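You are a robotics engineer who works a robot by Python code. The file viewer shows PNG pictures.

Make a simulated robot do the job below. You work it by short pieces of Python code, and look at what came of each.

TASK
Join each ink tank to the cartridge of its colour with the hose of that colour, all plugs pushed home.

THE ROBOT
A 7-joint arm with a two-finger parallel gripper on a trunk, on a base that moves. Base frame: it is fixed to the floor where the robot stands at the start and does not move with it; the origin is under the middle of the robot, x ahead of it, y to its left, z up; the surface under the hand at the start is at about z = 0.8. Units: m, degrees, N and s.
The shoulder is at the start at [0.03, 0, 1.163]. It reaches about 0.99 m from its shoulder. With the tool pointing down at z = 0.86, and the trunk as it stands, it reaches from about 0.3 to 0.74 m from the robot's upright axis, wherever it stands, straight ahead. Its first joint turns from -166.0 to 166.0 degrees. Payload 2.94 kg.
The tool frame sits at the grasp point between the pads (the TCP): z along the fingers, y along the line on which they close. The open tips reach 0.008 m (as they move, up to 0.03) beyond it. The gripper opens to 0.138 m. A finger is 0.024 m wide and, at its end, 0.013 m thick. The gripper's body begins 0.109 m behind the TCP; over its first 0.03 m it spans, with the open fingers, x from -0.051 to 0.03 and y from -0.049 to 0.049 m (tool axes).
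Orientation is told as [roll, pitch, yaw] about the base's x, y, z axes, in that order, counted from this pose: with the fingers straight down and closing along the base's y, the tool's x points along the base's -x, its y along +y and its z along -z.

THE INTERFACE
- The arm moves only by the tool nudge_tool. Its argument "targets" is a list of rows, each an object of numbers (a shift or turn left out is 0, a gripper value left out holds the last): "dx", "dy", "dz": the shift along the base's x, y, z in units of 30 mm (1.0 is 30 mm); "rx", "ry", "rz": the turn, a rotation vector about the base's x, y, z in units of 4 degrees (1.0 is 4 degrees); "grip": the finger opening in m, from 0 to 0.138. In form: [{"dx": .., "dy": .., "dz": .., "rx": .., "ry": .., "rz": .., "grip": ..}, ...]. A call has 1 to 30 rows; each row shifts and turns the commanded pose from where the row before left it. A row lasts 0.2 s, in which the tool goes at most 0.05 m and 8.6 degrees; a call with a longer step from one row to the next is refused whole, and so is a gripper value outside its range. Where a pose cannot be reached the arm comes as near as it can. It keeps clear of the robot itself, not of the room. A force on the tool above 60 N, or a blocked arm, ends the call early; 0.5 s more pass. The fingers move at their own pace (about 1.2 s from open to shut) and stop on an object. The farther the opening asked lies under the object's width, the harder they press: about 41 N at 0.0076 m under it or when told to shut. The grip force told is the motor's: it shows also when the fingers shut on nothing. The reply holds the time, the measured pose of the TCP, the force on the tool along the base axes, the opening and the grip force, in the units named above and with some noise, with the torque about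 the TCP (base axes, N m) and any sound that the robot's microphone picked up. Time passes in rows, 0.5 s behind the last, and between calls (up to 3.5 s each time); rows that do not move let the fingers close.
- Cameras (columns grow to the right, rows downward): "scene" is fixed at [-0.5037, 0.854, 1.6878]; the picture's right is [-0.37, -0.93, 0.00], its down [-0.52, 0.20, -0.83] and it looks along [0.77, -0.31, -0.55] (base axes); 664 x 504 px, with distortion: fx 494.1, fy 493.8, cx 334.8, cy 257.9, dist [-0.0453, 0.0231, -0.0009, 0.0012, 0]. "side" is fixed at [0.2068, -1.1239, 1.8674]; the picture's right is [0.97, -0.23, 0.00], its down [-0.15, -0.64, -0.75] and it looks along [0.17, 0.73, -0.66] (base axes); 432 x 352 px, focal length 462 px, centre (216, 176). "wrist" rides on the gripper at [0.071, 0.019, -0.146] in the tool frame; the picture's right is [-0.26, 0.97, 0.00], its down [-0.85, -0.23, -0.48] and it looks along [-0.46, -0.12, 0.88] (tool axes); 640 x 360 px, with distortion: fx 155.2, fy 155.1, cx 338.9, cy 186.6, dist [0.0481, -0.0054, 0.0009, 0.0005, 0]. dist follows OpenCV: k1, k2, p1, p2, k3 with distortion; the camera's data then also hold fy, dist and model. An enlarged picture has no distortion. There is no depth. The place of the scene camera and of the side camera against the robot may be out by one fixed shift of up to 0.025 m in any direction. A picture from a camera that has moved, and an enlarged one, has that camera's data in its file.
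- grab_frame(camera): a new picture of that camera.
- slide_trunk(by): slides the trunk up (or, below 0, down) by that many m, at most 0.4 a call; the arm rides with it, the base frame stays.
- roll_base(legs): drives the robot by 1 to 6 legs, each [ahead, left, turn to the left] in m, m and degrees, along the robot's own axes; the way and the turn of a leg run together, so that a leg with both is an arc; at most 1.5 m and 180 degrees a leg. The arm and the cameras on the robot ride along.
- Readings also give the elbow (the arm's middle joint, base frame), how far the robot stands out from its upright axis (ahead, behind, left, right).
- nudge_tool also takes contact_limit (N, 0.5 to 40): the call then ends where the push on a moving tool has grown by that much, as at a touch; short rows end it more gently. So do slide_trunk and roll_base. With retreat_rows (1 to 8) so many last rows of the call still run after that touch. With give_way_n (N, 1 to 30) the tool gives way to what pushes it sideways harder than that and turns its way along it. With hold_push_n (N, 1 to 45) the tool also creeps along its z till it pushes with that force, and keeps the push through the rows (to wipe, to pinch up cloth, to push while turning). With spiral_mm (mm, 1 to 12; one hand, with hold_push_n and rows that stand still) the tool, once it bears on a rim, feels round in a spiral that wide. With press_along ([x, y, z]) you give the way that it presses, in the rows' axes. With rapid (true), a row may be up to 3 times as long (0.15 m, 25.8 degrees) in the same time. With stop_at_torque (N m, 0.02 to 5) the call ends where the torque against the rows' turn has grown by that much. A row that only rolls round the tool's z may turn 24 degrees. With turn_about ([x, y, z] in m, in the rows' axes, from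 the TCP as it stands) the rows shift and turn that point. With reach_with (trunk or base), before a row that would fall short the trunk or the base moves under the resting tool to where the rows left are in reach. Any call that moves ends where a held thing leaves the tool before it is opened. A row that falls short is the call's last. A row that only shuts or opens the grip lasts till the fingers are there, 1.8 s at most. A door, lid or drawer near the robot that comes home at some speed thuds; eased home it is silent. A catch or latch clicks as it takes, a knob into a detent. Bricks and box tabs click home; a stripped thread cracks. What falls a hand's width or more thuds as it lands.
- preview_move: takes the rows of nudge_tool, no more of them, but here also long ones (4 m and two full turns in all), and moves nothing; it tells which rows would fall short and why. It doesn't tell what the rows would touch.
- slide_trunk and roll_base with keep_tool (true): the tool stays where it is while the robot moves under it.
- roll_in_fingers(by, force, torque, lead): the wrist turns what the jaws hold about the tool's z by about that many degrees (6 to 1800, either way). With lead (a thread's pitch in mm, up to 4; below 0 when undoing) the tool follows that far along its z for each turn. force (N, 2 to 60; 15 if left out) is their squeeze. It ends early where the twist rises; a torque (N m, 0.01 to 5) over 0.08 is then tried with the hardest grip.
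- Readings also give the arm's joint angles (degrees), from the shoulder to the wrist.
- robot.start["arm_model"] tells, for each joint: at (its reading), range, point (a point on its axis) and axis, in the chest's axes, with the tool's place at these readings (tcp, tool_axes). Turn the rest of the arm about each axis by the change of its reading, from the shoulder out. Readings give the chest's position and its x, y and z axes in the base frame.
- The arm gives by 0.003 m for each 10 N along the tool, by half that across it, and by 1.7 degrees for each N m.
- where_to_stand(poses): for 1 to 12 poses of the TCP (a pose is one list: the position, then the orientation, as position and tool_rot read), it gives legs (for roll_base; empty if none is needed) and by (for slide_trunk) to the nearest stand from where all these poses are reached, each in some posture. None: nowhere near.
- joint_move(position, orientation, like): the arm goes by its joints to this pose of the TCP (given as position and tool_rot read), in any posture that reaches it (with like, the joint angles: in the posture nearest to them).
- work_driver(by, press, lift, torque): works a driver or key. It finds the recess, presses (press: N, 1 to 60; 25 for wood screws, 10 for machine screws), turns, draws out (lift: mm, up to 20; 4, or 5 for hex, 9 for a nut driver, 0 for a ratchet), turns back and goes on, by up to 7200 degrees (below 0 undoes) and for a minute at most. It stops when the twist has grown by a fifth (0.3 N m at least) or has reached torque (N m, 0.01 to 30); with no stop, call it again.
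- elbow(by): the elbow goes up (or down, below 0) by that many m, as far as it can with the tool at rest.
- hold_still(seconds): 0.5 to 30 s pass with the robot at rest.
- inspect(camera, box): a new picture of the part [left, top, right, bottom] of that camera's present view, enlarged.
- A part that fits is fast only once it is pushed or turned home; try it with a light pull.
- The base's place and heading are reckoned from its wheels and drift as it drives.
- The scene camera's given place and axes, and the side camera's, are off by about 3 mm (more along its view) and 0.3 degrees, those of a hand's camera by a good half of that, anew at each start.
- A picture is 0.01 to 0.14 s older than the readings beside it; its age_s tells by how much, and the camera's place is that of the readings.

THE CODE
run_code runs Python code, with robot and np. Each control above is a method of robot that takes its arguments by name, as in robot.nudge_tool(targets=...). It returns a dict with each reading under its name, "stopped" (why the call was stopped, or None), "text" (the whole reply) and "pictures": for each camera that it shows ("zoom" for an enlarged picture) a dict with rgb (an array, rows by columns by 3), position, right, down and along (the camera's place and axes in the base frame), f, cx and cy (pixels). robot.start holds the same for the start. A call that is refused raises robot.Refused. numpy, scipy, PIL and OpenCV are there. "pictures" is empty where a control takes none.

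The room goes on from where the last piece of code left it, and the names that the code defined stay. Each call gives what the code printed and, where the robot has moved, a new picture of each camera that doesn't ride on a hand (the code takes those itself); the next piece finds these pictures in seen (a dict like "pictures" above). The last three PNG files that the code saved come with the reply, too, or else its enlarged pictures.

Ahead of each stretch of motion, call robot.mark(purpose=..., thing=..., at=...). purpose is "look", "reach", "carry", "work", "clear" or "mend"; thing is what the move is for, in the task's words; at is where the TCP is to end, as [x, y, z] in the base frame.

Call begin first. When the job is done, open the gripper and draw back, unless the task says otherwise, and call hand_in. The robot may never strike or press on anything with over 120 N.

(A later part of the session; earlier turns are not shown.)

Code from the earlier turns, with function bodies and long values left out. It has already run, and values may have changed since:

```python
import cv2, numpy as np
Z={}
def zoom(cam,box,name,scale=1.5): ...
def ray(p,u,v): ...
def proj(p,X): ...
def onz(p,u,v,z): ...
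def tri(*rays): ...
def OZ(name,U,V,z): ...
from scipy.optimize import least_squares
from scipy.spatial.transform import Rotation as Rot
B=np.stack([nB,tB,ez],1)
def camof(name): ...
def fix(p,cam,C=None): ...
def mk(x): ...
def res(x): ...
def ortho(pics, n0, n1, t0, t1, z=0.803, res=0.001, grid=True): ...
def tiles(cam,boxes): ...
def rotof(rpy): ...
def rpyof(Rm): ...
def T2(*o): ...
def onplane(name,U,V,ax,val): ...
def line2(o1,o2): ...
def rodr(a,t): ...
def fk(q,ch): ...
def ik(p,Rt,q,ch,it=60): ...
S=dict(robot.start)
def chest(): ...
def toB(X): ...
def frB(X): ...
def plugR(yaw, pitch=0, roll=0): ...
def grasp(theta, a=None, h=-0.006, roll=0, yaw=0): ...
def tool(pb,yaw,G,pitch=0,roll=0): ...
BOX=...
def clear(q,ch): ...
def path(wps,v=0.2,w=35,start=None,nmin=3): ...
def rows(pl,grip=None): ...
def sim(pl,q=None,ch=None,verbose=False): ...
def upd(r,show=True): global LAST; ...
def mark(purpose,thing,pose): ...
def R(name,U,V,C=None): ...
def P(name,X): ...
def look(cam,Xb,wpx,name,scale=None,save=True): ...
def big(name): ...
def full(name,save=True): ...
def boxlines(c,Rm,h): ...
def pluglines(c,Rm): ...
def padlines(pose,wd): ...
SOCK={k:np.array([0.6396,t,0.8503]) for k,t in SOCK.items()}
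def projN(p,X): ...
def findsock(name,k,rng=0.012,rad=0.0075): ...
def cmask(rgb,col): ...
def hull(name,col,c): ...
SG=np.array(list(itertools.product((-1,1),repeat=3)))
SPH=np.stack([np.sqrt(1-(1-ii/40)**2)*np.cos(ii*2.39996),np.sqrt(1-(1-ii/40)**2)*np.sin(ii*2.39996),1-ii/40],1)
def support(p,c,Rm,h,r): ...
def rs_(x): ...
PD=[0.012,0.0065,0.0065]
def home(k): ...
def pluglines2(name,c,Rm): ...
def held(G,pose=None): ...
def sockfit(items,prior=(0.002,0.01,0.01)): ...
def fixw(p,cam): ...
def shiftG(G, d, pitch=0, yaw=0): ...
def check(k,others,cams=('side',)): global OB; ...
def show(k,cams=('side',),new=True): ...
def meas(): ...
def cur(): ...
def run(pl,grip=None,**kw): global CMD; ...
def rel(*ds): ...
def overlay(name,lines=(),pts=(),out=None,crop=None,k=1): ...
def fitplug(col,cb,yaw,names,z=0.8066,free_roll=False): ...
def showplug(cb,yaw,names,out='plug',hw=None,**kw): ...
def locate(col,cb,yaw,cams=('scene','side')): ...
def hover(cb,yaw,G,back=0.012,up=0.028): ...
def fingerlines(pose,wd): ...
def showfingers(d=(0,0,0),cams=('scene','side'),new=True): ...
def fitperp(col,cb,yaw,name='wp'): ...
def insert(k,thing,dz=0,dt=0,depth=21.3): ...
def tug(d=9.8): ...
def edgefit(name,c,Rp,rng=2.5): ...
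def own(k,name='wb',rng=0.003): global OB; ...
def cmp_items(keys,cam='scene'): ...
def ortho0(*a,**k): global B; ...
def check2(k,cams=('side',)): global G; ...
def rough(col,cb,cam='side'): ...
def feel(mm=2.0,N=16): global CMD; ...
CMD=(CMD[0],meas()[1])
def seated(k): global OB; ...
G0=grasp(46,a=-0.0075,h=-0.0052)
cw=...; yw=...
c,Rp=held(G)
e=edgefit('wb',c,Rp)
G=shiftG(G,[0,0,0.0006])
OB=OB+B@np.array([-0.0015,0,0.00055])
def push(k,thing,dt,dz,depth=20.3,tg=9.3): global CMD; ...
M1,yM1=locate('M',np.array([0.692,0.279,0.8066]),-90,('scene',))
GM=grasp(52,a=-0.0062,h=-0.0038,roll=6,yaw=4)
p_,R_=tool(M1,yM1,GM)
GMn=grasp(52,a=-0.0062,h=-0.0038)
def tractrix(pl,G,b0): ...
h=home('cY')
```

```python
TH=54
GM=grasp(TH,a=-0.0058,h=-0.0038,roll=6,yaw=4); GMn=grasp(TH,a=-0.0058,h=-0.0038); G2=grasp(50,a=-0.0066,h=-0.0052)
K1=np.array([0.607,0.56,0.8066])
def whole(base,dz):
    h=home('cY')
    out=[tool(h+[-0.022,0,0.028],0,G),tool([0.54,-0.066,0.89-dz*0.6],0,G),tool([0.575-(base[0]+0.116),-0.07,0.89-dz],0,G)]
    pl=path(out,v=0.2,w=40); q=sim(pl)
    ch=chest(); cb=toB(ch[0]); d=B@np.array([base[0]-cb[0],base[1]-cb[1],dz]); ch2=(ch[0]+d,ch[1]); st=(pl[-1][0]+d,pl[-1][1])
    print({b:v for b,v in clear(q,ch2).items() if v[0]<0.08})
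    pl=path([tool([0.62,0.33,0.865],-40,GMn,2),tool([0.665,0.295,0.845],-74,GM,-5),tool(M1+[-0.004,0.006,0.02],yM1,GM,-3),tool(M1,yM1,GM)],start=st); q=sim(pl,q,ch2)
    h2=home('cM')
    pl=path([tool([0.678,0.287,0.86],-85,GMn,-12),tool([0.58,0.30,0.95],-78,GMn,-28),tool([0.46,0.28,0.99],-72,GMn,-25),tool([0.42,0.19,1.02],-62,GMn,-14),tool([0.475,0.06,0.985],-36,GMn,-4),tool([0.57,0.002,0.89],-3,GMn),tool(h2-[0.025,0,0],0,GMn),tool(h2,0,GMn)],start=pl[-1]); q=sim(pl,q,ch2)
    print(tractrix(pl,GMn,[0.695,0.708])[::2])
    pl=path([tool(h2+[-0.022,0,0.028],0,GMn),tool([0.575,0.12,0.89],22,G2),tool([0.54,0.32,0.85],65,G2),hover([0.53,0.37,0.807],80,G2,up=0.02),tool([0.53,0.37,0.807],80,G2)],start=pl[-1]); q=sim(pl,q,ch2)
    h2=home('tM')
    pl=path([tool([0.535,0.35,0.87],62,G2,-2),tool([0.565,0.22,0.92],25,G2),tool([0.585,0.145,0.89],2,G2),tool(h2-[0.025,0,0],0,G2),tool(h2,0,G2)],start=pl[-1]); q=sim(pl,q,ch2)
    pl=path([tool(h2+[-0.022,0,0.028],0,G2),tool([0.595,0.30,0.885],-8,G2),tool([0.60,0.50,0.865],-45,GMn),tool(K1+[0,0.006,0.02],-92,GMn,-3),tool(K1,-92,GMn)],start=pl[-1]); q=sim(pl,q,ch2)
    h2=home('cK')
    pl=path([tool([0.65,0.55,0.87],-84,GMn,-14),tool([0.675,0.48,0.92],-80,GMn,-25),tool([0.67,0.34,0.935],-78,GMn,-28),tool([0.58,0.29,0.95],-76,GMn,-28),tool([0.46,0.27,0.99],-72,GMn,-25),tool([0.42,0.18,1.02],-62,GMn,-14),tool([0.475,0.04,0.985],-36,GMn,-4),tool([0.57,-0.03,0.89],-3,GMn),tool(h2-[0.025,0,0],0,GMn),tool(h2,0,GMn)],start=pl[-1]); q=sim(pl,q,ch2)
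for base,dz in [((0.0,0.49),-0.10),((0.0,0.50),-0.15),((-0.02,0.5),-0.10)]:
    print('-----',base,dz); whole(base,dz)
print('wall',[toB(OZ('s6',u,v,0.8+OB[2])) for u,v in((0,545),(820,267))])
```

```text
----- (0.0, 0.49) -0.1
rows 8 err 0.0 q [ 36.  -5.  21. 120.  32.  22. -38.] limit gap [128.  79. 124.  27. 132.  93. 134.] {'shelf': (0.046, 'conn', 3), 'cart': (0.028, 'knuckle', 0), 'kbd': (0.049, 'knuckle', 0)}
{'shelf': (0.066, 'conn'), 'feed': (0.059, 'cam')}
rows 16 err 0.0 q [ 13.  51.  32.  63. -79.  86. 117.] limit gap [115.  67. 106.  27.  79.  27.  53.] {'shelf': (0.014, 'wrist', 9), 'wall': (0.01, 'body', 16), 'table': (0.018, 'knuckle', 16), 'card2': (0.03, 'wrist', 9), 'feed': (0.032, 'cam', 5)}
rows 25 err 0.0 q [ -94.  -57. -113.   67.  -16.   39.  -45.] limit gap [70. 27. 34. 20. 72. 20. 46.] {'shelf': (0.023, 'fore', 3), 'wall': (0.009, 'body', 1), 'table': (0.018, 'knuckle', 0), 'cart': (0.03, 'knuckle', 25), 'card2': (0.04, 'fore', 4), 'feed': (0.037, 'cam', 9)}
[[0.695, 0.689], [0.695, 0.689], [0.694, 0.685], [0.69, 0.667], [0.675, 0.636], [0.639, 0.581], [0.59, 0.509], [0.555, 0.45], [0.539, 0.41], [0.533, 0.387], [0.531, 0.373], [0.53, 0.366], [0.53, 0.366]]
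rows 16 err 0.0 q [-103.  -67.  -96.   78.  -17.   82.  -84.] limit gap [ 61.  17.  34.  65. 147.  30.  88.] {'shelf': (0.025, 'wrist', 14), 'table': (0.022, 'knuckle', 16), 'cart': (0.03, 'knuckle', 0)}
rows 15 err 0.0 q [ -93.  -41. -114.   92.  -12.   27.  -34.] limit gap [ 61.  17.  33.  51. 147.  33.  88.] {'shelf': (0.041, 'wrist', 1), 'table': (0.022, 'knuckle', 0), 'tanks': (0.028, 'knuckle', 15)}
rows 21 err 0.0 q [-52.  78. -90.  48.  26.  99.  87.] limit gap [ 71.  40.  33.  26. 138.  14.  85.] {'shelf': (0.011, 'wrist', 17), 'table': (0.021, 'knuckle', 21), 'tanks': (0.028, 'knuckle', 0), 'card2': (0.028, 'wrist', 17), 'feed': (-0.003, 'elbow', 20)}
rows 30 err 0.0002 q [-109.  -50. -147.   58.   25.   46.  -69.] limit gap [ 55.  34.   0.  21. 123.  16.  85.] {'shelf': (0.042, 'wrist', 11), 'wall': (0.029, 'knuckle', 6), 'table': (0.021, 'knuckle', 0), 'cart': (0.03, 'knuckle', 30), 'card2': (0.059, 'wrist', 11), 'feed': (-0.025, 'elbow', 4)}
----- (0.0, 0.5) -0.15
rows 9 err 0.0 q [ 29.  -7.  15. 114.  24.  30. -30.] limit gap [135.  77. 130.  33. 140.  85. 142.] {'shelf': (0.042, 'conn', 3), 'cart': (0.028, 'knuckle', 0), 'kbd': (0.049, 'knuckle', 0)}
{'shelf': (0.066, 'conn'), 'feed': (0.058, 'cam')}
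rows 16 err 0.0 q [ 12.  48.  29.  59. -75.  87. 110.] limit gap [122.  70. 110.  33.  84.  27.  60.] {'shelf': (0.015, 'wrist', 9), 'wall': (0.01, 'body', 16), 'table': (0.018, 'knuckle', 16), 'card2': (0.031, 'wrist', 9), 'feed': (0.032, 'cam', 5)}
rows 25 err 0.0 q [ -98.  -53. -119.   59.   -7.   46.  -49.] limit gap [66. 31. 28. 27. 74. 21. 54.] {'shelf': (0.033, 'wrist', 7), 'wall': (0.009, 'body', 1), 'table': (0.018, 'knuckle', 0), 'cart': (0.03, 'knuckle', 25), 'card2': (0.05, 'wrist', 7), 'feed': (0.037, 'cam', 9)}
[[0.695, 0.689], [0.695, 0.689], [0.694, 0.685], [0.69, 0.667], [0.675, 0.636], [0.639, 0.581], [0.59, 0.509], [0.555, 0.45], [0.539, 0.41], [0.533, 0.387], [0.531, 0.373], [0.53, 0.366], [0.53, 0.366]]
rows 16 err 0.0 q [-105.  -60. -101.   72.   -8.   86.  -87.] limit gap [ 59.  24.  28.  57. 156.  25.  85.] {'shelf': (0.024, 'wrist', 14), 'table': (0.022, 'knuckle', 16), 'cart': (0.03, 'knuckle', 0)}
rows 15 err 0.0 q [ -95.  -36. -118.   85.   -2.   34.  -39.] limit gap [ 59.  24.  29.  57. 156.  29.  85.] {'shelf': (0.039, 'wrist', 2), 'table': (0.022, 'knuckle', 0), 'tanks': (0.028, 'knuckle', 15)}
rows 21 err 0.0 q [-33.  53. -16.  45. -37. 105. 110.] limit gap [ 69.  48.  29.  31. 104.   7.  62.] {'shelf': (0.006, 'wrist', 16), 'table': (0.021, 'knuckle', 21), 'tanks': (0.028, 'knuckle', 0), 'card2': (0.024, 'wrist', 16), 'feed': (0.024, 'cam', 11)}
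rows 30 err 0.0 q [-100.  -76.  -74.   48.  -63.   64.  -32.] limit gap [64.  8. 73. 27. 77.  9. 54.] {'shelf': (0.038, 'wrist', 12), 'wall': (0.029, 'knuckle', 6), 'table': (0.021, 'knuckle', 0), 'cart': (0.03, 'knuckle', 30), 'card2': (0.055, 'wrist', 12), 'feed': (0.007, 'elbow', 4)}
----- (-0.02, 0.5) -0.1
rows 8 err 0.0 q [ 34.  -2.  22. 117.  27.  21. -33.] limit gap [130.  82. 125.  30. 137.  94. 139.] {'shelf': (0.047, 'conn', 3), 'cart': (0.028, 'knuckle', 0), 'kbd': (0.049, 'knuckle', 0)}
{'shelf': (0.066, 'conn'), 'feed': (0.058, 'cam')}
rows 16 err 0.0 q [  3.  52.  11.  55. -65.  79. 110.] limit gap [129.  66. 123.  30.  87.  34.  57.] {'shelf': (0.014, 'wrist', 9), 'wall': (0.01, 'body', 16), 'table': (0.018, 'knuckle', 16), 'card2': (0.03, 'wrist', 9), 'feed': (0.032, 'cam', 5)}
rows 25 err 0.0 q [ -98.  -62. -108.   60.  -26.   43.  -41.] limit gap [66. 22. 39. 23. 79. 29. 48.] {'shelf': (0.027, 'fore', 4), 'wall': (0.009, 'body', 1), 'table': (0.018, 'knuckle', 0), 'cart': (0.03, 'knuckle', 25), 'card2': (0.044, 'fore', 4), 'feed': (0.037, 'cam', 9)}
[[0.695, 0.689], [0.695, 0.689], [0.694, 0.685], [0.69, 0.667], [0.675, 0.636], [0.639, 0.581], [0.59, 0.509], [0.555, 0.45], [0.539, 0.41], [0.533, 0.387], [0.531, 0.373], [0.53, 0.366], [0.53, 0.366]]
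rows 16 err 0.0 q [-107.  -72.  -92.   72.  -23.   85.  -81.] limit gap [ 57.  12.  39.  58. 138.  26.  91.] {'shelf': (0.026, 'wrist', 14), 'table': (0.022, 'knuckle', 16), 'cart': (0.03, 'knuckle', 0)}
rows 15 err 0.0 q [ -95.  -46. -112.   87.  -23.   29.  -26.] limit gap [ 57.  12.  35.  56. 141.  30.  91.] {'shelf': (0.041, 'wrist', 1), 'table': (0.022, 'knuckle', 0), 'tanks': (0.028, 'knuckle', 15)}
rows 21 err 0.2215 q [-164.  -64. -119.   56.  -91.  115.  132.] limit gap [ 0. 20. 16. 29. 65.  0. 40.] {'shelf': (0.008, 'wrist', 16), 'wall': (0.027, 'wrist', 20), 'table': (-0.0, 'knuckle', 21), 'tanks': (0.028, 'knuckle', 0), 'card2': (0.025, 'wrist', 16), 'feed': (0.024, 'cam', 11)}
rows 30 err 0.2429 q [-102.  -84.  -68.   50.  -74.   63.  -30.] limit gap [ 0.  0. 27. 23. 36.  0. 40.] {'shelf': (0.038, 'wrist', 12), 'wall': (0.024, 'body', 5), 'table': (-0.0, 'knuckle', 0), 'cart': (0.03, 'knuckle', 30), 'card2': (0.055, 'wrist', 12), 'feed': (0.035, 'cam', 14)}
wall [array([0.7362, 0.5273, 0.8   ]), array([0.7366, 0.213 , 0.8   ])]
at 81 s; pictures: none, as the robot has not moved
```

```python
base=(-0.005,0.495); dz=-0.13
h=home('cY')
out=[tool(h+[-0.022,0,0.028],0,G),tool([0.535,-0.066,0.95],0,G),tool([0.46,-0.07,0.885-dz],0,G)]
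pl=path(out,v=0.2,w=40); q=sim(pl)
mark('clear','yellow hose plug',out[-1])
upd(robot.nudge_tool(targets=[{'grip':0.0205}]))
run(pl)
def reanchor():
    global CMD
    m=meas(); f=fk(S['joint angles'],chest())[0]; CMD=((m[0]+f)/2,m[1])
mark('reach','magenta hose plug',tool(M1,yM1,GM))
r=upd(robot.slide_trunk(by=dz)); print(S['stands out'],S['chest position'])
if not r['stopped']:
    cb=toB(chest()[0]); r=upd(robot.roll_base(legs=[[float(base[0]-cb[0]),float(base[1]-cb[1]),0]])); print(S['robot x, y, heading'],toB(S['chest position']),S['chest axes'],S['stands out'])
reanchor()
full('w7'); look('wrist',[0.64,0.17,0.85],150,'w7s',save=False); overlay('w7s',pluglines2('w7s',frB(M1),plugR(yM1)),[frB(v) for v in SOCK.values()])
```

```text
rows 8 err 0.0 q [ 36.  -6.  21. 117.  28.  26. -34.] limit gap [128.  78. 124.  30. 136.  89. 138.] {'shelf': (0.049, 'conn', 3), 'cart': (0.028, 'knuckle', 0), 'kbd': (0.049, 'knuckle', 0)}
t 82.1 stopped None TCP(b) [ 0.6089 -0.0626  0.8736] rpy [-0.2, -45.9, 9.4] F(b) [0.5 0.3 0.3] w 0.0205 gf 0.1 q [15.7, 30.4, 10.5, 98.9, 9.4, 5.7, -17.9]
   > mean force: [0.4, -0.03, -0.54]
   > joints allow a turn about the tool's z of: [250.0, -230.0]
t 85.1 stopped None TCP(b) [ 0.4412 -0.0701  1.036 ] rpy [-0.2, -45.9, 9.3] F(b) [0.2 0.2 0.3] w 0.0205 gf 0.0 q [-11.3, -5.8, -22.1, 116.8, 15.1, 24.1, -23.0]
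   > joints allow a turn about the tool's z of: [0.0, -220.0]
   reading - aim (mm) [ 1.2 -0.1 -2. ] fk [ 1.8  1.6 -1.1] deg [-0.1  0.1  0. ]
t 87.2 stopped None TCP(b) [ 0.4411 -0.07    0.9084] rpy [-0.2, -45.9, 9.4] F(b) [-0.2  0.3  0.4] w 0.0205 gf 0.1 q [-15.0, -6.0, -25.6, 116.6, 13.9, 24.2, -22.1]
[0.585, 0.283, 0.283, 0.283] [-0.1151, -0.0181, 0.8324]
t 92.8 stopped None TCP(b) [0.5464 0.4193 0.9066] rpy [-0.2, -45.9, 9.8] F(b) [0.2 0.1 0.3] w 0.0205 gf 0.0 q [-27.8, -6.9, -37.2, 116.6, 8.9, 23.8, -17.7]
[-0.0904, 0.4785, 9.6] [-0.0087  0.4886  0.8304] [[0.986, 0.1666, 0.0], [-0.1666, 0.986, 0.0001], [0.0, -0.0001, 1.0]] [0.586, 0.283, 0.283, 0.283]
at 93 s; pictures: scene, side, w7.png, w7s_o.png
```

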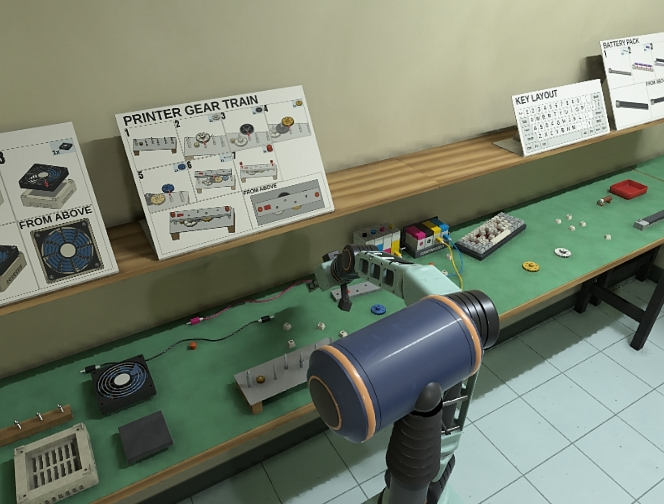

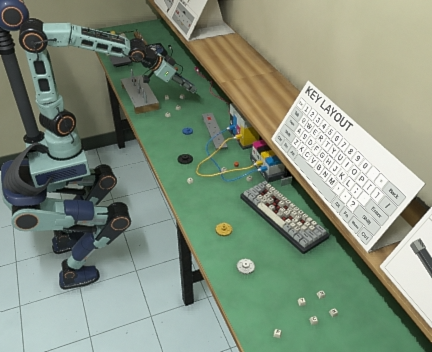

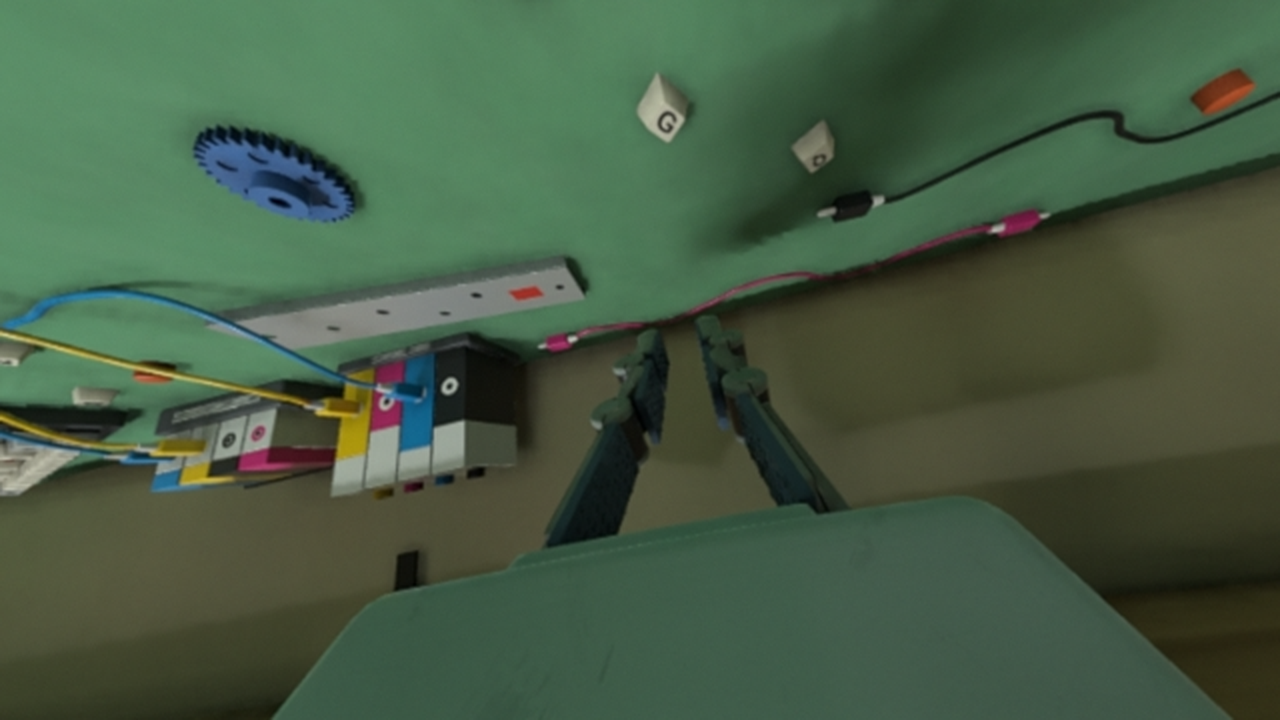

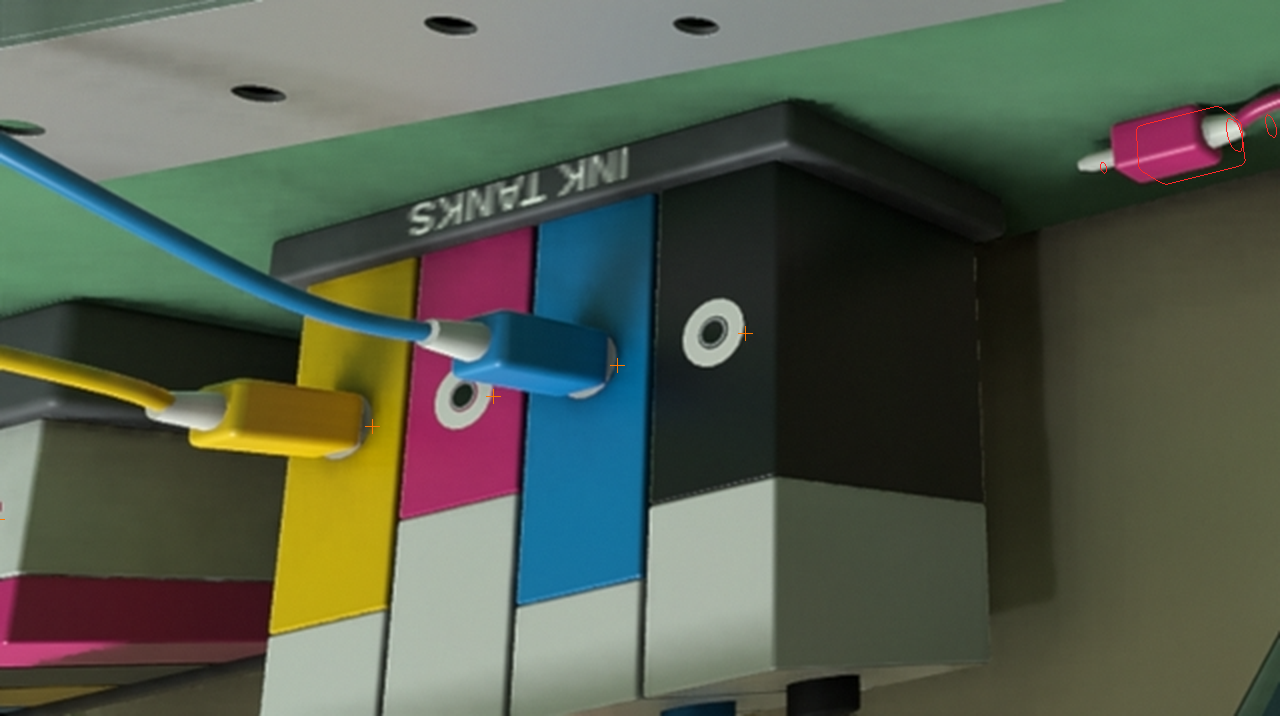

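```python
M2,yM2=locate('M',np.array([0.6935,0.729,0.8066]),90,('scene',))
look('scene',K1,110,'sk',scale=2,save=False); look('wrist',K1,106,'wk',save=False); look('wrist',M2,106,'wm2',save=False); look('wrist',M1,106,'wm1',save=False); look('wrist',SOCK['cM'],106,'wc',save=False)
K1,yK1=fitplug('K',K1,-92,['sk'])
def centre_ray(col,cb,yaw,name):
    c,_=fitperp(col,cb,yaw,name); o=fixw(Z[name],'wrist')['position']; d=frB(c)-o; return o,d/np.linalg.norm(d)
LM=[(SOCK['tK'],R('w7s',713,332)),(SOCK['tM'],R('w7s',464,396)),(M1,centre_ray('M',M1-[0,0.007,0],yM1,'wm1')),(M2,centre_ray('M',M2-[0,0.007,0],yM2,'wm2')),(K1,centre_ray('K',K1-[0,0.007,0],yK1,'wk')),(np.array([0.5748,0.1683,0.811]),R('w7s',258,93))]
for k in('cM','cK'):
    ry,off,sc=findsock('wc',k,rng=0.014,rad=0.0074); print(k,off,sc)
    if sc>6: LM.append((SOCK[k],ry))
piv=np.array([0.62,0.35,0.8])
def frame(x):
    Bn=Rot.from_euler('z',x[3],degrees=True).as_matrix()@B; return Bn,frB(piv)+B@x[:3]*1e-3-Bn@piv
def f(x):
    Bn,On=frame(x); Rc=Rot.from_rotvec(B@np.radians([x[4],x[5],0])).as_matrix()
    return np.hstack([np.cross(Rc@d,Bn@X+On-o)*1e3/0.6 for X,(o,d) in LM]+[x[4:]/0.2,x[2]/1.5])
so=least_squares(f,np.zeros(6),loss='soft_l1'); print(so.x,np.linalg.norm(so.fun[:-3].reshape(-1,3),axis=1)*0.6, np.sqrt(np.diag(np.linalg.inv(so.jac.T@so.jac))))
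B,OB=frame(so.x)
showplug(K1,yK1,['sk','wk'])
L=[(frB([0.736,t,0.8]),frB([0.736,t+0.01,0.8])) for t in np.arange(0.2,1.0,0.02)]+[(frB([0.736,t,1.105]),frB([0.736,t+0.01,1.105])) for t in np.arange(0.2,1.4,0.02)]
overlay('w7',L)
```

```text
plug [0.6959 0.7282 0.8066] yaw 89.2 res 0.14
plug [0.6064 0.5594 0.8065] yaw -87.4 res 1.05
shift mm [-0.6  0.5 -1.7] yaw -0.6 dil -0.04 res 0.2
shift mm [-4.2  3.6 -1.4] yaw 1.2 dil -0.07 res 0.43
shift mm [-2.8  3.3 -1.4] yaw -8.4 dil -0.93 res 0.35
cM [-0.0067 -0.0014] 10.227933883666992
cK [-0.0064 -0.0013] 12.902693748474121
[-3.2939 -5.4804 -0.4013  0.3806 -0.0598 -0.036 ] [0.4416 0.1124 0.4635 0.3281 0.7285 0.2054 0.1941 0.2   ] [0.5325 0.6691 0.7815 0.0976 0.0661 0.1634]
at 93 s; pictures: plug.png, w7_o.png
```

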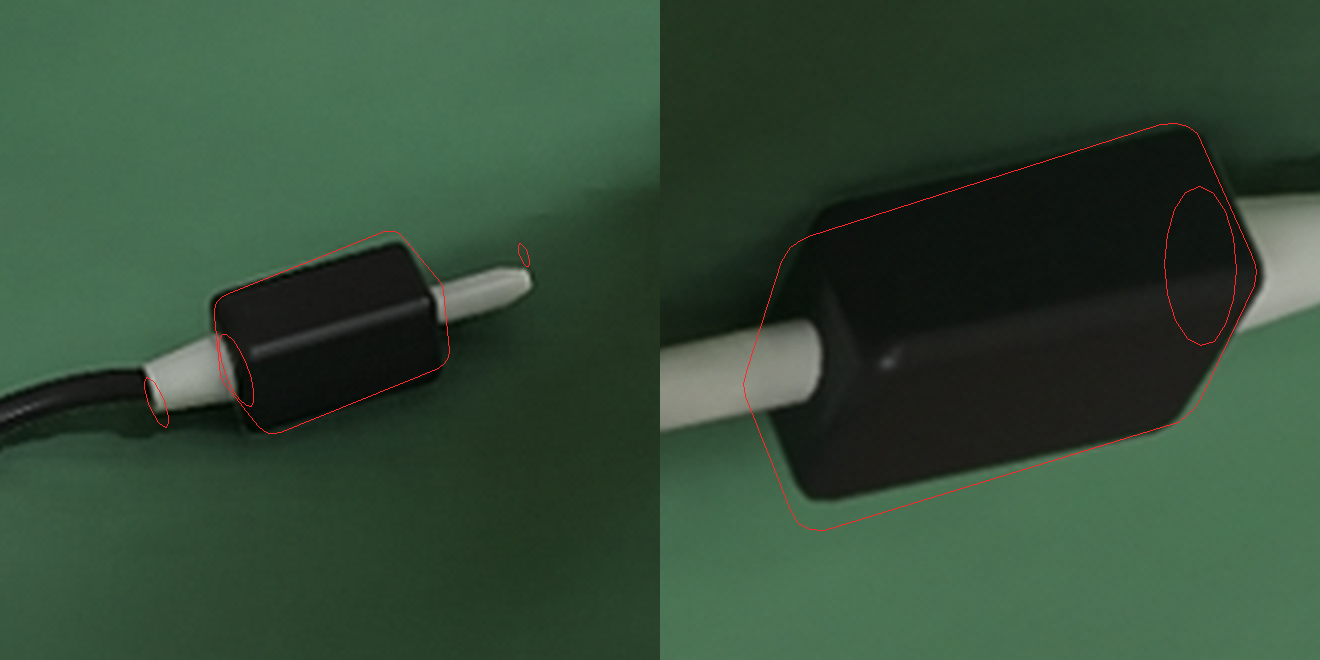

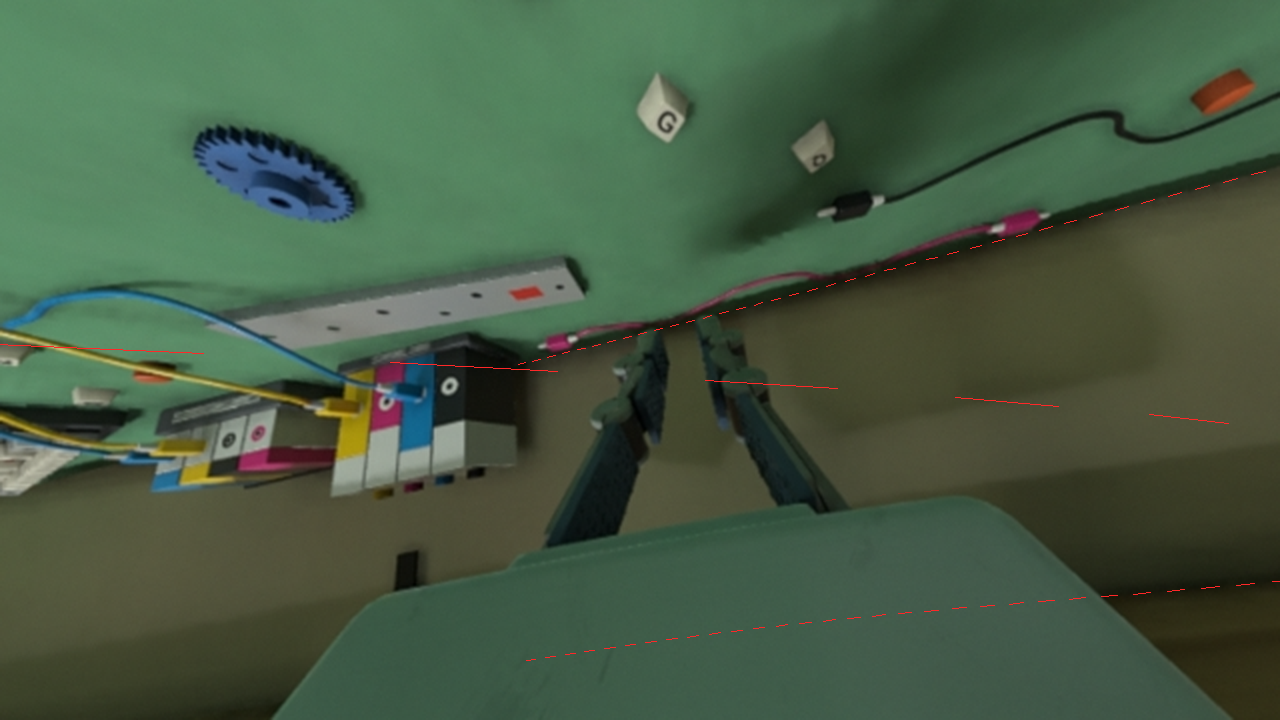

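```python
yK1=-95.5; K1=np.array([0.6058,0.5598,0.8066])
def ON(name,u,v,n):
    o,d=R(name,u,v); o=toB(o); d=B.T@d; return o+d*(n-o[0])/d[0]
print('dark',ON('w7',416,551,0.736),ON('w7',418,588,0.736),ON('w7',398,554,0.716))
print('limit of sight',[ON('w7',u,v,0.736).round(2).tolist() for u,v in((520,555),(600,535),(700,518),(800,505),(950,497),(1020,520),(1100,590),(1200,700))])
print('scene sight',ON('s_mag',0,186,0.736),ON('s_mag',650,0,0.736))
wp=[tool([0.605,0.34,0.862],-35,GMn,1),tool([0.66,0.295,0.845],-72,GM,-7),tool(M1+[-0.008,0.006,0.022],yM1+2,GM,-3)]
pl=path(wp,v=0.16,w=32); q=sim(pl,verbose=True); print(robot.preview_move(targets=rows(pl,0.025))['text'])
qq=S['joint angles']
for p_,R_ in pl:
    qq,_=ik(p_,R_,qq,chest()); print(toB(fk(qq,chest())[2][5]).round(3),toB(p_+R_@[0.078,0.024,-0.158]).round(3),{b:v for b,v in clear(qq,chest()).items() if v[0]<0.045})
```

```text
dark [0.736  0.0709 0.9904] [0.736  0.0766 1.0267] [0.716  0.0719 0.9878]
limit of sight [[0.74, 0.19, 1.01], [0.74, 0.29, 1.01], [0.74, 0.39, 1.01], [0.74, 0.49, 1.01], [0.74, 0.61, 1.03], [0.74, 0.65, 1.05], [0.74, 0.68, 1.1], [0.74, 0.7, 1.17]]
scene sight [0.736  0.7553 0.9752] [0.736  0.4214 0.9739]
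0 [-28.  -7. -37. 117.   9.  24. -18.] 0.0
1 [-26.  -7. -36. 117.   6.  22. -14.] 0.0
2 [-23.  -6. -33. 118.   0.  20.  -5.] 0.0
3 [-18.  -4. -27. 118. -12.  18.  12.] 0.0
4 [-12.  -3. -21. 118. -29.  17.  34.] 0.0
5 [-10.  -0. -17. 117. -46.  19.  56.] 0.0
6 [-11.   2. -16. 116. -58.  23.  72.] 0.0
7 [-12.   5. -16. 114. -64.  28.  83.] 0.0
8 [-14.   9. -16. 111. -68.  33.  92.] 0.0
9 [-15.  13. -16. 108. -70.  37. 100.] 0.0
10 [-16.  17. -17. 105. -71.  41. 107.] 0.0
11 [-16.  22. -17. 100. -69.  46. 111.] 0.0
12 [-16.  27. -17.  93. -66.  51. 111.] 0.0
13 [-16.  33. -17.  85. -60.  58. 110.] 0.0
14 [-14.  38. -16.  75. -55.  64. 108.] 0.0
15 [-12.  42. -15.  68. -51.  69. 106.] 0.0
16 [-11.  44. -15.  64. -50.  71. 105.] 0.0
rows 16 err 0.0 q [-11.  44. -15.  64. -50.  71. 105.] limit gap [136.  74. 110.  29.  93.  44.  61.] {'shelf': (0.025, 'fore', 15), 'wall': (0.02, 'knuckle', 16), 'table': (0.038, 'knuckle', 16), 'card2': (0.042, 'fore', 15), 'feed': (0.017, 'cam', 6)}
every row is in reach
[0.356 0.425 1.097] [0.383 0.449 0.962] {}
[0.356 0.426 1.094] [0.385 0.449 0.959] {}
[0.357 0.429 1.088] [0.39  0.45  0.953] {}
[0.362 0.436 1.08 ] [0.4   0.452 0.946] {'feed': (0.037, 'cam')}
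[0.37  0.445 1.071] [0.413 0.456 0.938] {'feed': (0.029, 'cam')}
[0.382 0.455 1.063] [0.427 0.461 0.931] {'feed': (0.022, 'cam')}
[0.396 0.467 1.055] [0.445 0.467 0.923] {'feed': (0.017, 'cam')}
[0.414 0.48  1.047] [0.464 0.473 0.916] {'feed': (0.022, 'cam')}
[0.433 0.492 1.038] [0.486 0.478 0.909] {'feed': (0.037, 'cam')}
[0.454 0.501 1.027] [0.51  0.481 0.9  ] {'shelf': (0.04, 'wrist')}
[0.477 0.511 1.015] [0.537 0.484 0.891] {'shelf': (0.033, 'wrist')}
[0.505 0.52  1.005] [0.565 0.486 0.883] {'shelf': (0.032, 'wrist')}
[0.537 0.53  0.997] [0.595 0.488 0.877] {'shelf': (0.039, 'wrist')}
[0.571 0.537 0.994] [0.624 0.49  0.873] {'shelf': (0.036, 'fore')}
[0.607 0.539 0.995] [0.654 0.489 0.872] {'shelf': (0.028, 'fore'), 'wall': (0.032, 'knuckle'), 'table': (0.044, 'knuckle')}
[0.63  0.537 0.996] [0.673 0.488 0.873] {'shelf': (0.025, 'fore'), 'wall': (0.024, 'knuckle'), 'table': (0.04, 'knuckle'), 'card2': (0.042, 'fore')}
[0.641 0.536 0.998] [0.683 0.487 0.873] {'shelf': (0.025, 'fore'), 'wall': (0.02, 'knuckle'), 'table': (0.038, 'knuckle'), 'card2': (0.042, 'fore')}
at 93 s; pictures: scene, side
```

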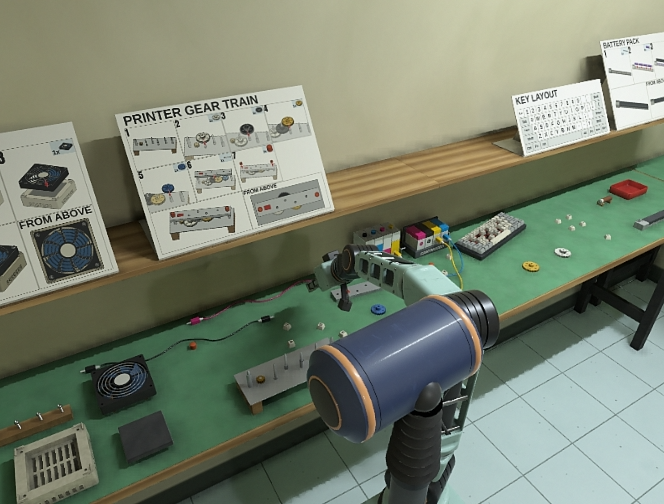

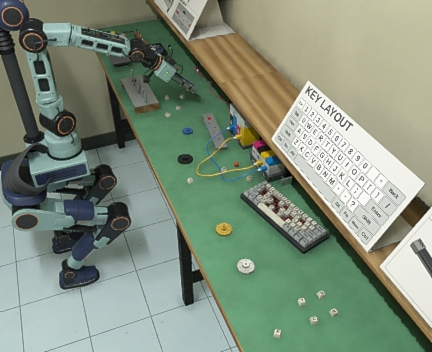

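```python
BOX['bracket']=([0.55,0.04,1.08],[0.74,0.075,1.11])
run(pl,0.025); print(toB(S['elbow']),{b:v for b,v in clear(S['joint angles'],chest()).items() if v[0]<0.05})
look('wrist',M1,106,'wp',save=False); look('scene',M1,110,'sp',scale=2,save=False)
cw,yw=fitperp('M',M1,yM1)
showplug(cw,yw,['wp','sp']); full('w8'); look('scene',[0.66,0.4,0.88],150,'s8')
```

```text
t 96.4 stopped None TCP(b) [0.6779 0.3105 0.8495] rpy [10.4, -56.3, -83.6] F(b) [ 0.5  0.  -0.2] w 0.0249 gf 0.0 q [-12.5, 44.5, -17.1, 63.5, -47.5, 70.7, 104.2]
   > joints allow a turn about the tool's z of: [70.0, -280.0]
   reading - aim (mm) [-0.7 -0.2 -0.7] fk [ 0.3  0.3 -0.8] deg [ 0.3  0.1 -0.2]
[0.2979 0.5481 1.0656] {'shelf': (0.025, 'fore'), 'wall': (0.02, 'knuckle'), 'table': (0.038, 'knuckle'), 'card2': (0.042, 'fore')}
shift mm [  4.3   4.  -10.5] yaw -3.8 dil 7.95 res 3.47
at 96 s; pictures: scene, side, plug.png, w8.png, s8.png
```

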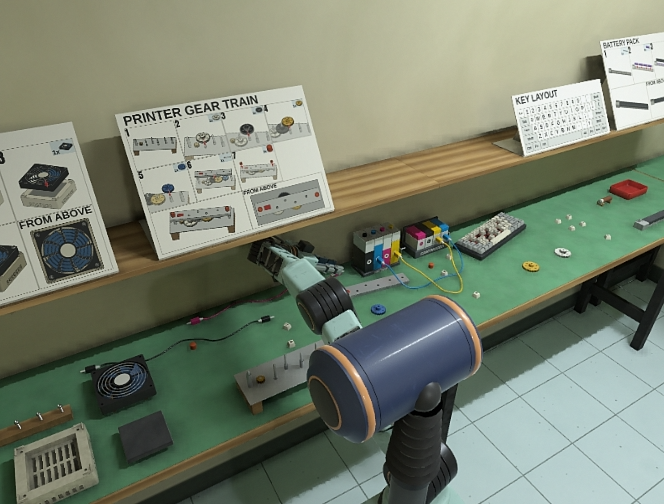

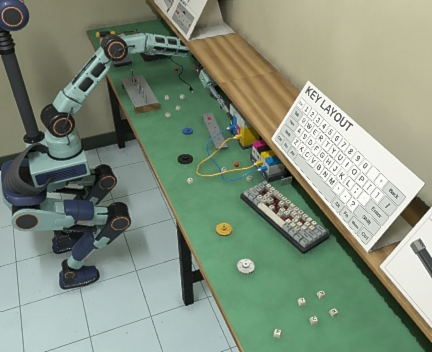

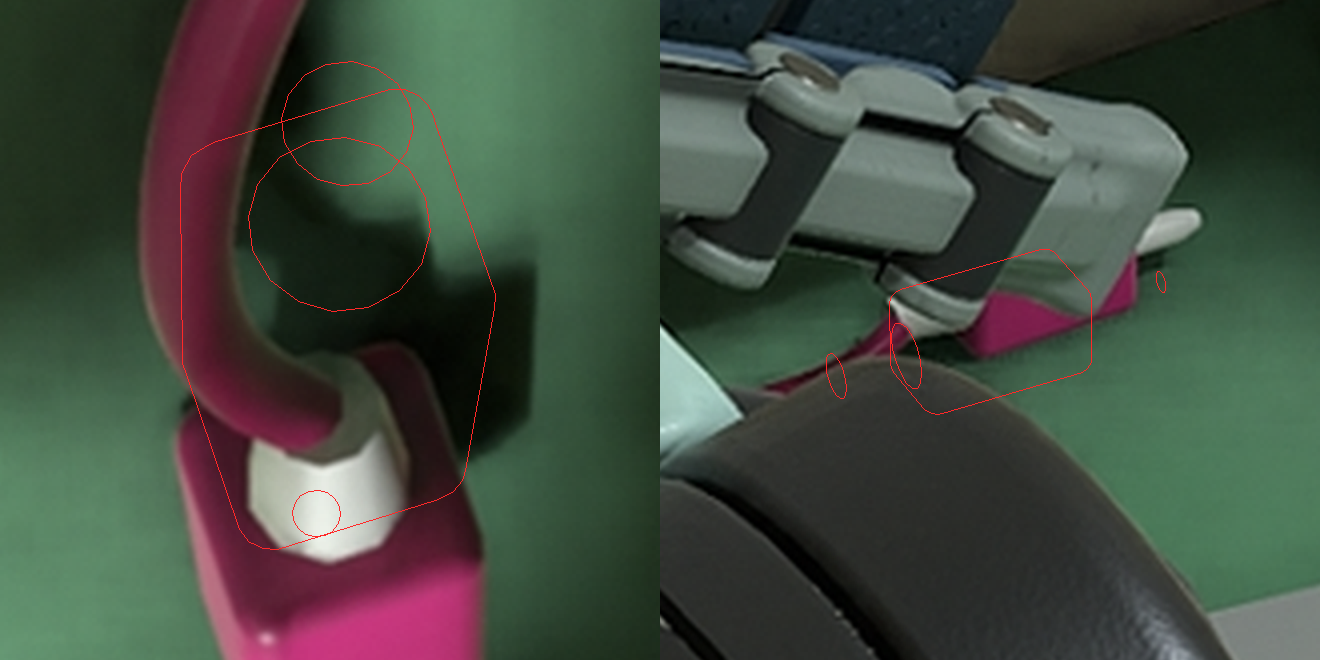

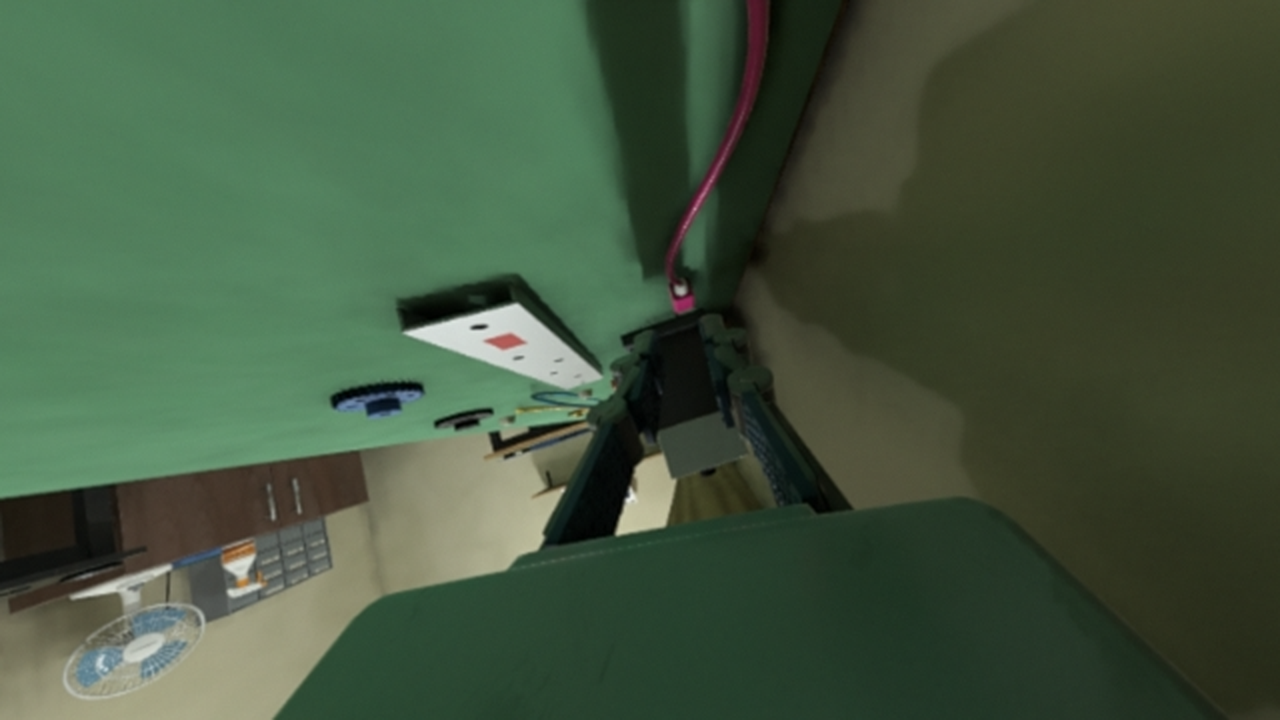

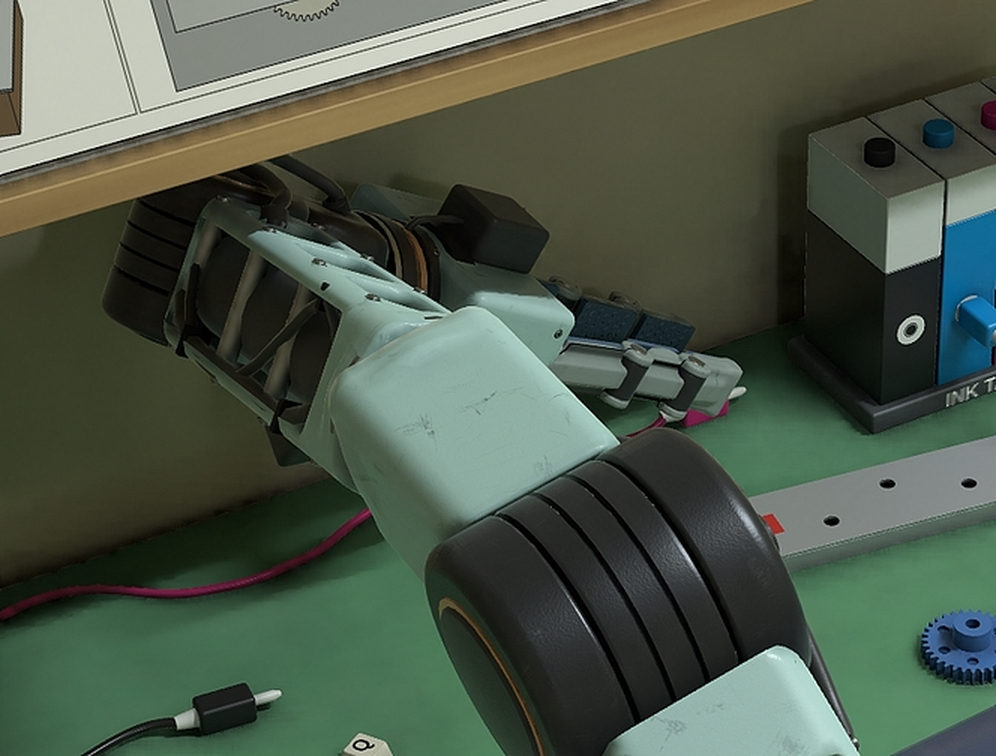

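```python
def sil(p,c,Rm,n=90):
    r=0.002; X=(((SG*(np.array(PD)-r))@Rm.T+c)[:,None]+r*SPH[None]).reshape(-1,3)
    H=cv2.convexHull(projN(p,X).astype(np.float32))[:,0].astype(float); H=np.vstack([H,H[:1]]); s=np.r_[0,np.cumsum(np.linalg.norm(np.diff(H,axis=0),axis=1))]
    u=np.linspace(0,s[-1],n,endpoint=False); pts=np.stack([np.interp(u,s,H[:,0]),np.interp(u,s,H[:,1])],1); tg=np.roll(pts,-1,0)-np.roll(pts,1,0); tg/=np.linalg.norm(tg,axis=1)[:,None]
    return pts,np.stack([tg[:,1],-tg[:,0]],1)
def fitedge(cb,yaw,name='wp',rng=3.0,yaws=np.arange(-4,4.1,1),**kw):
    p=fixw(Z[name],camof(name)); c=frB(cb); im=cv2.GaussianBlur(np.log(p['rgb'].astype(np.float32)+12),(0,0),0.9); gx=cv2.Sobel(im,-1,1,0); gy=cv2.Sobel(im,-1,0,1)
    sc=p['f']/((c-p['position'])@p['along']); g=np.arange(-rng,rng+.01,0.1)*1e-3*sc; D=np.stack(np.meshgrid(g,g),-1).reshape(-1,1,2); best=(-1,)
    for dy in yaws:
        pts,nr=sil(p,c,plugR(yaw+dy,**kw)); uv=(pts[None]+D-0.5).astype(np.float32)
        m=np.linalg.norm(cv2.remap(gx,uv[...,0],uv[...,1],1)*nr[None,:,0,None]+cv2.remap(gy,uv[...,0],uv[...,1],1)*nr[None,:,1,None],axis=2); s=np.sqrt(m).mean(1)
        if s.max()>best[0]: best=(s.max(),dy,D[s.argmax(),0])
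    o,d=ray(p,*(proj(p,c)+best[2])); c2=o+d*((c-o)@d); print('shift mm',(B.T@(c2-c)*1e3).round(1),'dyaw',best[1],'score',round(float(best[0]),2)); return toB(c2),yaw+best[1]
cw,yw=fitedge(M1,yM1); showplug(cw,yw,['wp','sp'])
g=tool(cw,yw,GM); pl=path([g],v=0.05,w=15); sim(pl)
L=[(frB([0.736,t,0.8]),frB([0.736,t+0.005,0.8])) for t in np.arange(0.2,0.48,0.01)]; overlay('w8',L)
```

```text
shift mm [ 0.9 -0.   0.3] dyaw -1.0 score 1.47
rows 5 err 0.0 q [-10.  49. -16.  57. -44.  73. 103.] limit gap [151.  69. 130.  55. 116.  42.  68.] {'shelf': (0.025, 'fore', 0), 'wall': (0.006, 'body', 5), 'table': (0.018, 'knuckle', 5), 'card2': (0.043, 'fore', 0)}
at 96 s; pictures: plug.png, w8_o.png
```

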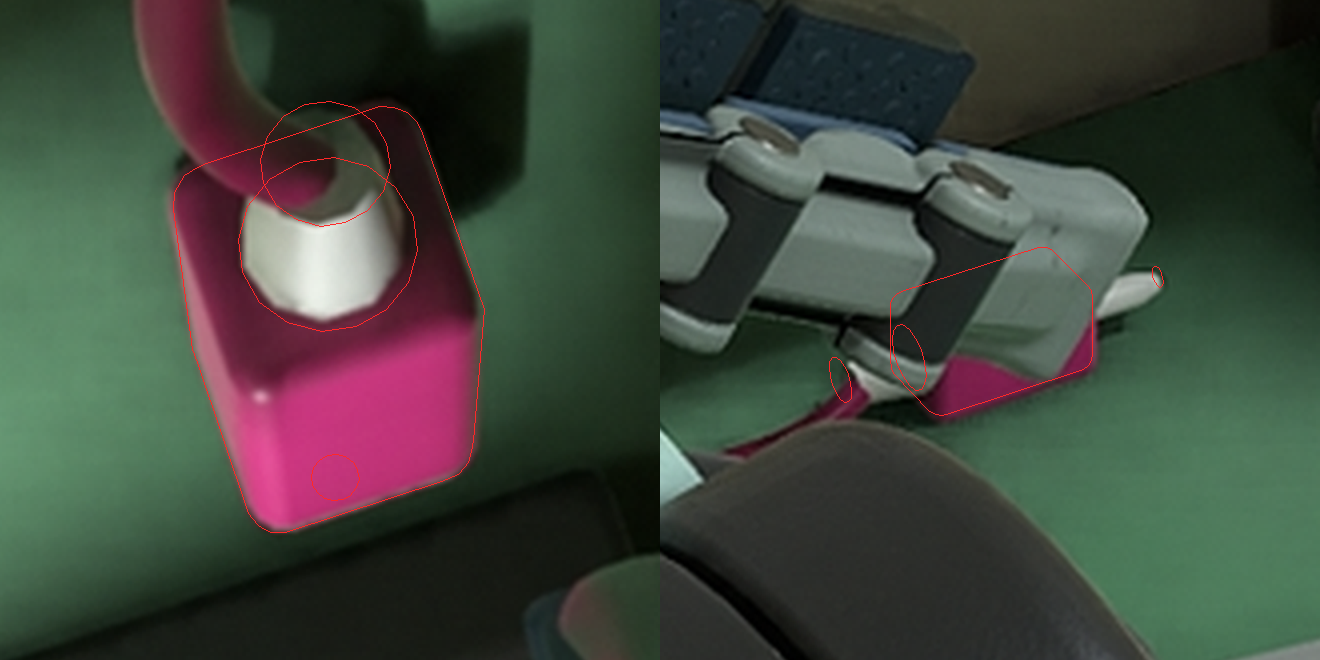

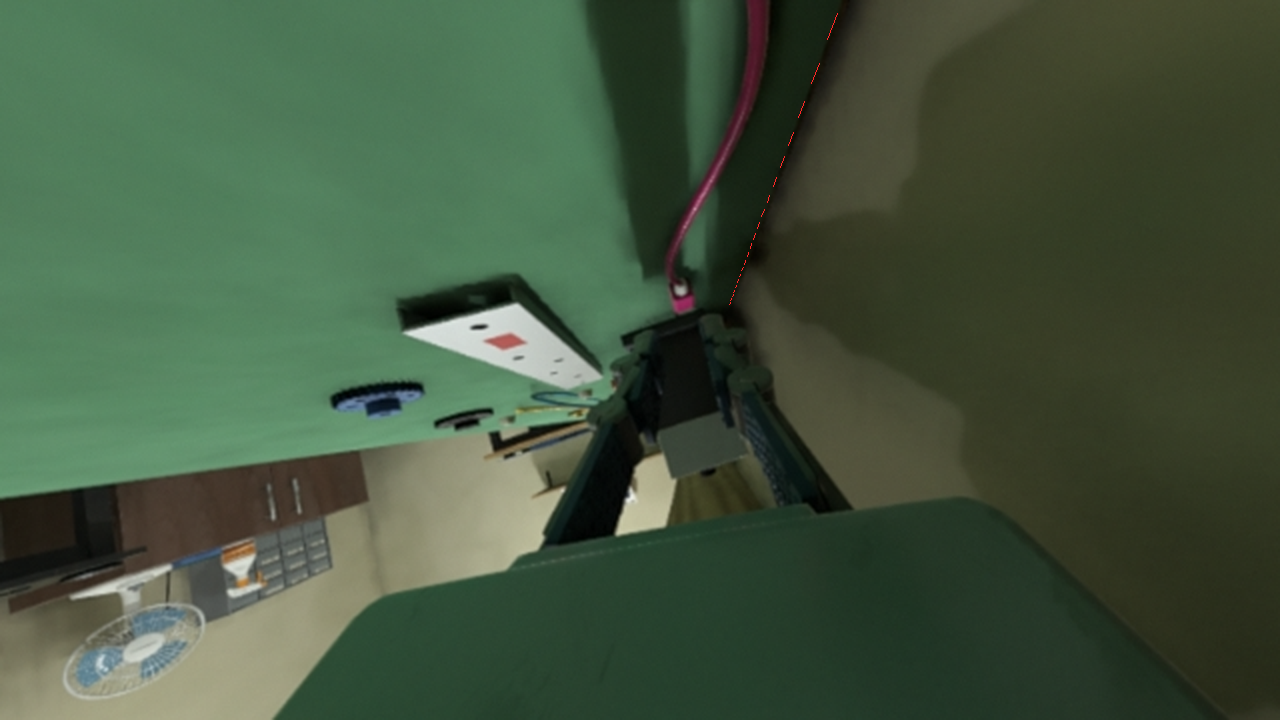

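```python
BOX['wall']=([0.7375,-3,0],[1,3,3])
yw=-91.2
pl=path([tool(cw+[-0.0005,0.003,0.014],yw,GM,-1.5),tool(cw,yw,GM)],v=0.04,w=15); sim(pl)
r=run(pl,contact_limit=8)
if not r['stopped']:
    upd(robot.nudge_tool(targets=[{'grip':0.0}]))
G=GMn
show('cM',('scene',)); print(edgefit('wb',*held(G)))
```

```text
rows 6 err 0.0 q [-10.  48. -16.  58. -44.  73. 103.] limit gap [151.  69. 130.  55. 116.  41.  68.] {'shelf': (0.025, 'fore', 0), 'wall': (0.01, 'body', 3), 'table': (0.018, 'knuckle', 6), 'card2': (0.043, 'fore', 0)}
t 98.1 stopped None TCP(b) [0.6875 0.304  0.8301] rpy [10.4, -53.8, -86.2] F(b) [ 0.1 -0.5 -0.2] w 0.0249 gf 0.2 q [-10.0, 48.6, -16.2, 57.6, -44.3, 72.5, 103.5]
   > joints allow a turn about the tool's z of: [100.0, -280.0]
   reading - aim (mm) [-1.1  0.3  0.5] fk [ 0.4 -0.3 -0.1] deg [-0.2 -0.1 -0.1]
t 98.8 stopped None TCP(b) [0.6886 0.3049 0.8289] rpy [10.0, -53.6, -85.9] F(b) [-0.1  0.3 -1. ] w 0.013 gf 40.7 q [-9.9, 48.8, -16.1, 57.2, -44.1, 72.9, 103.0]
   > mean force: [0.06, -0.03, 0.11]
   > joints allow a turn about the tool's z of: [100.0, -280.0]
tip - socket (mm) [ 53.6  256.38 -43.46] axis [ 0.0488 -0.9988 -0.    ]
{'front': 0.59, 'rear': 0.2, 'boot': 0.11}
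at 99 s; pictures: scene, side, chk.png
```

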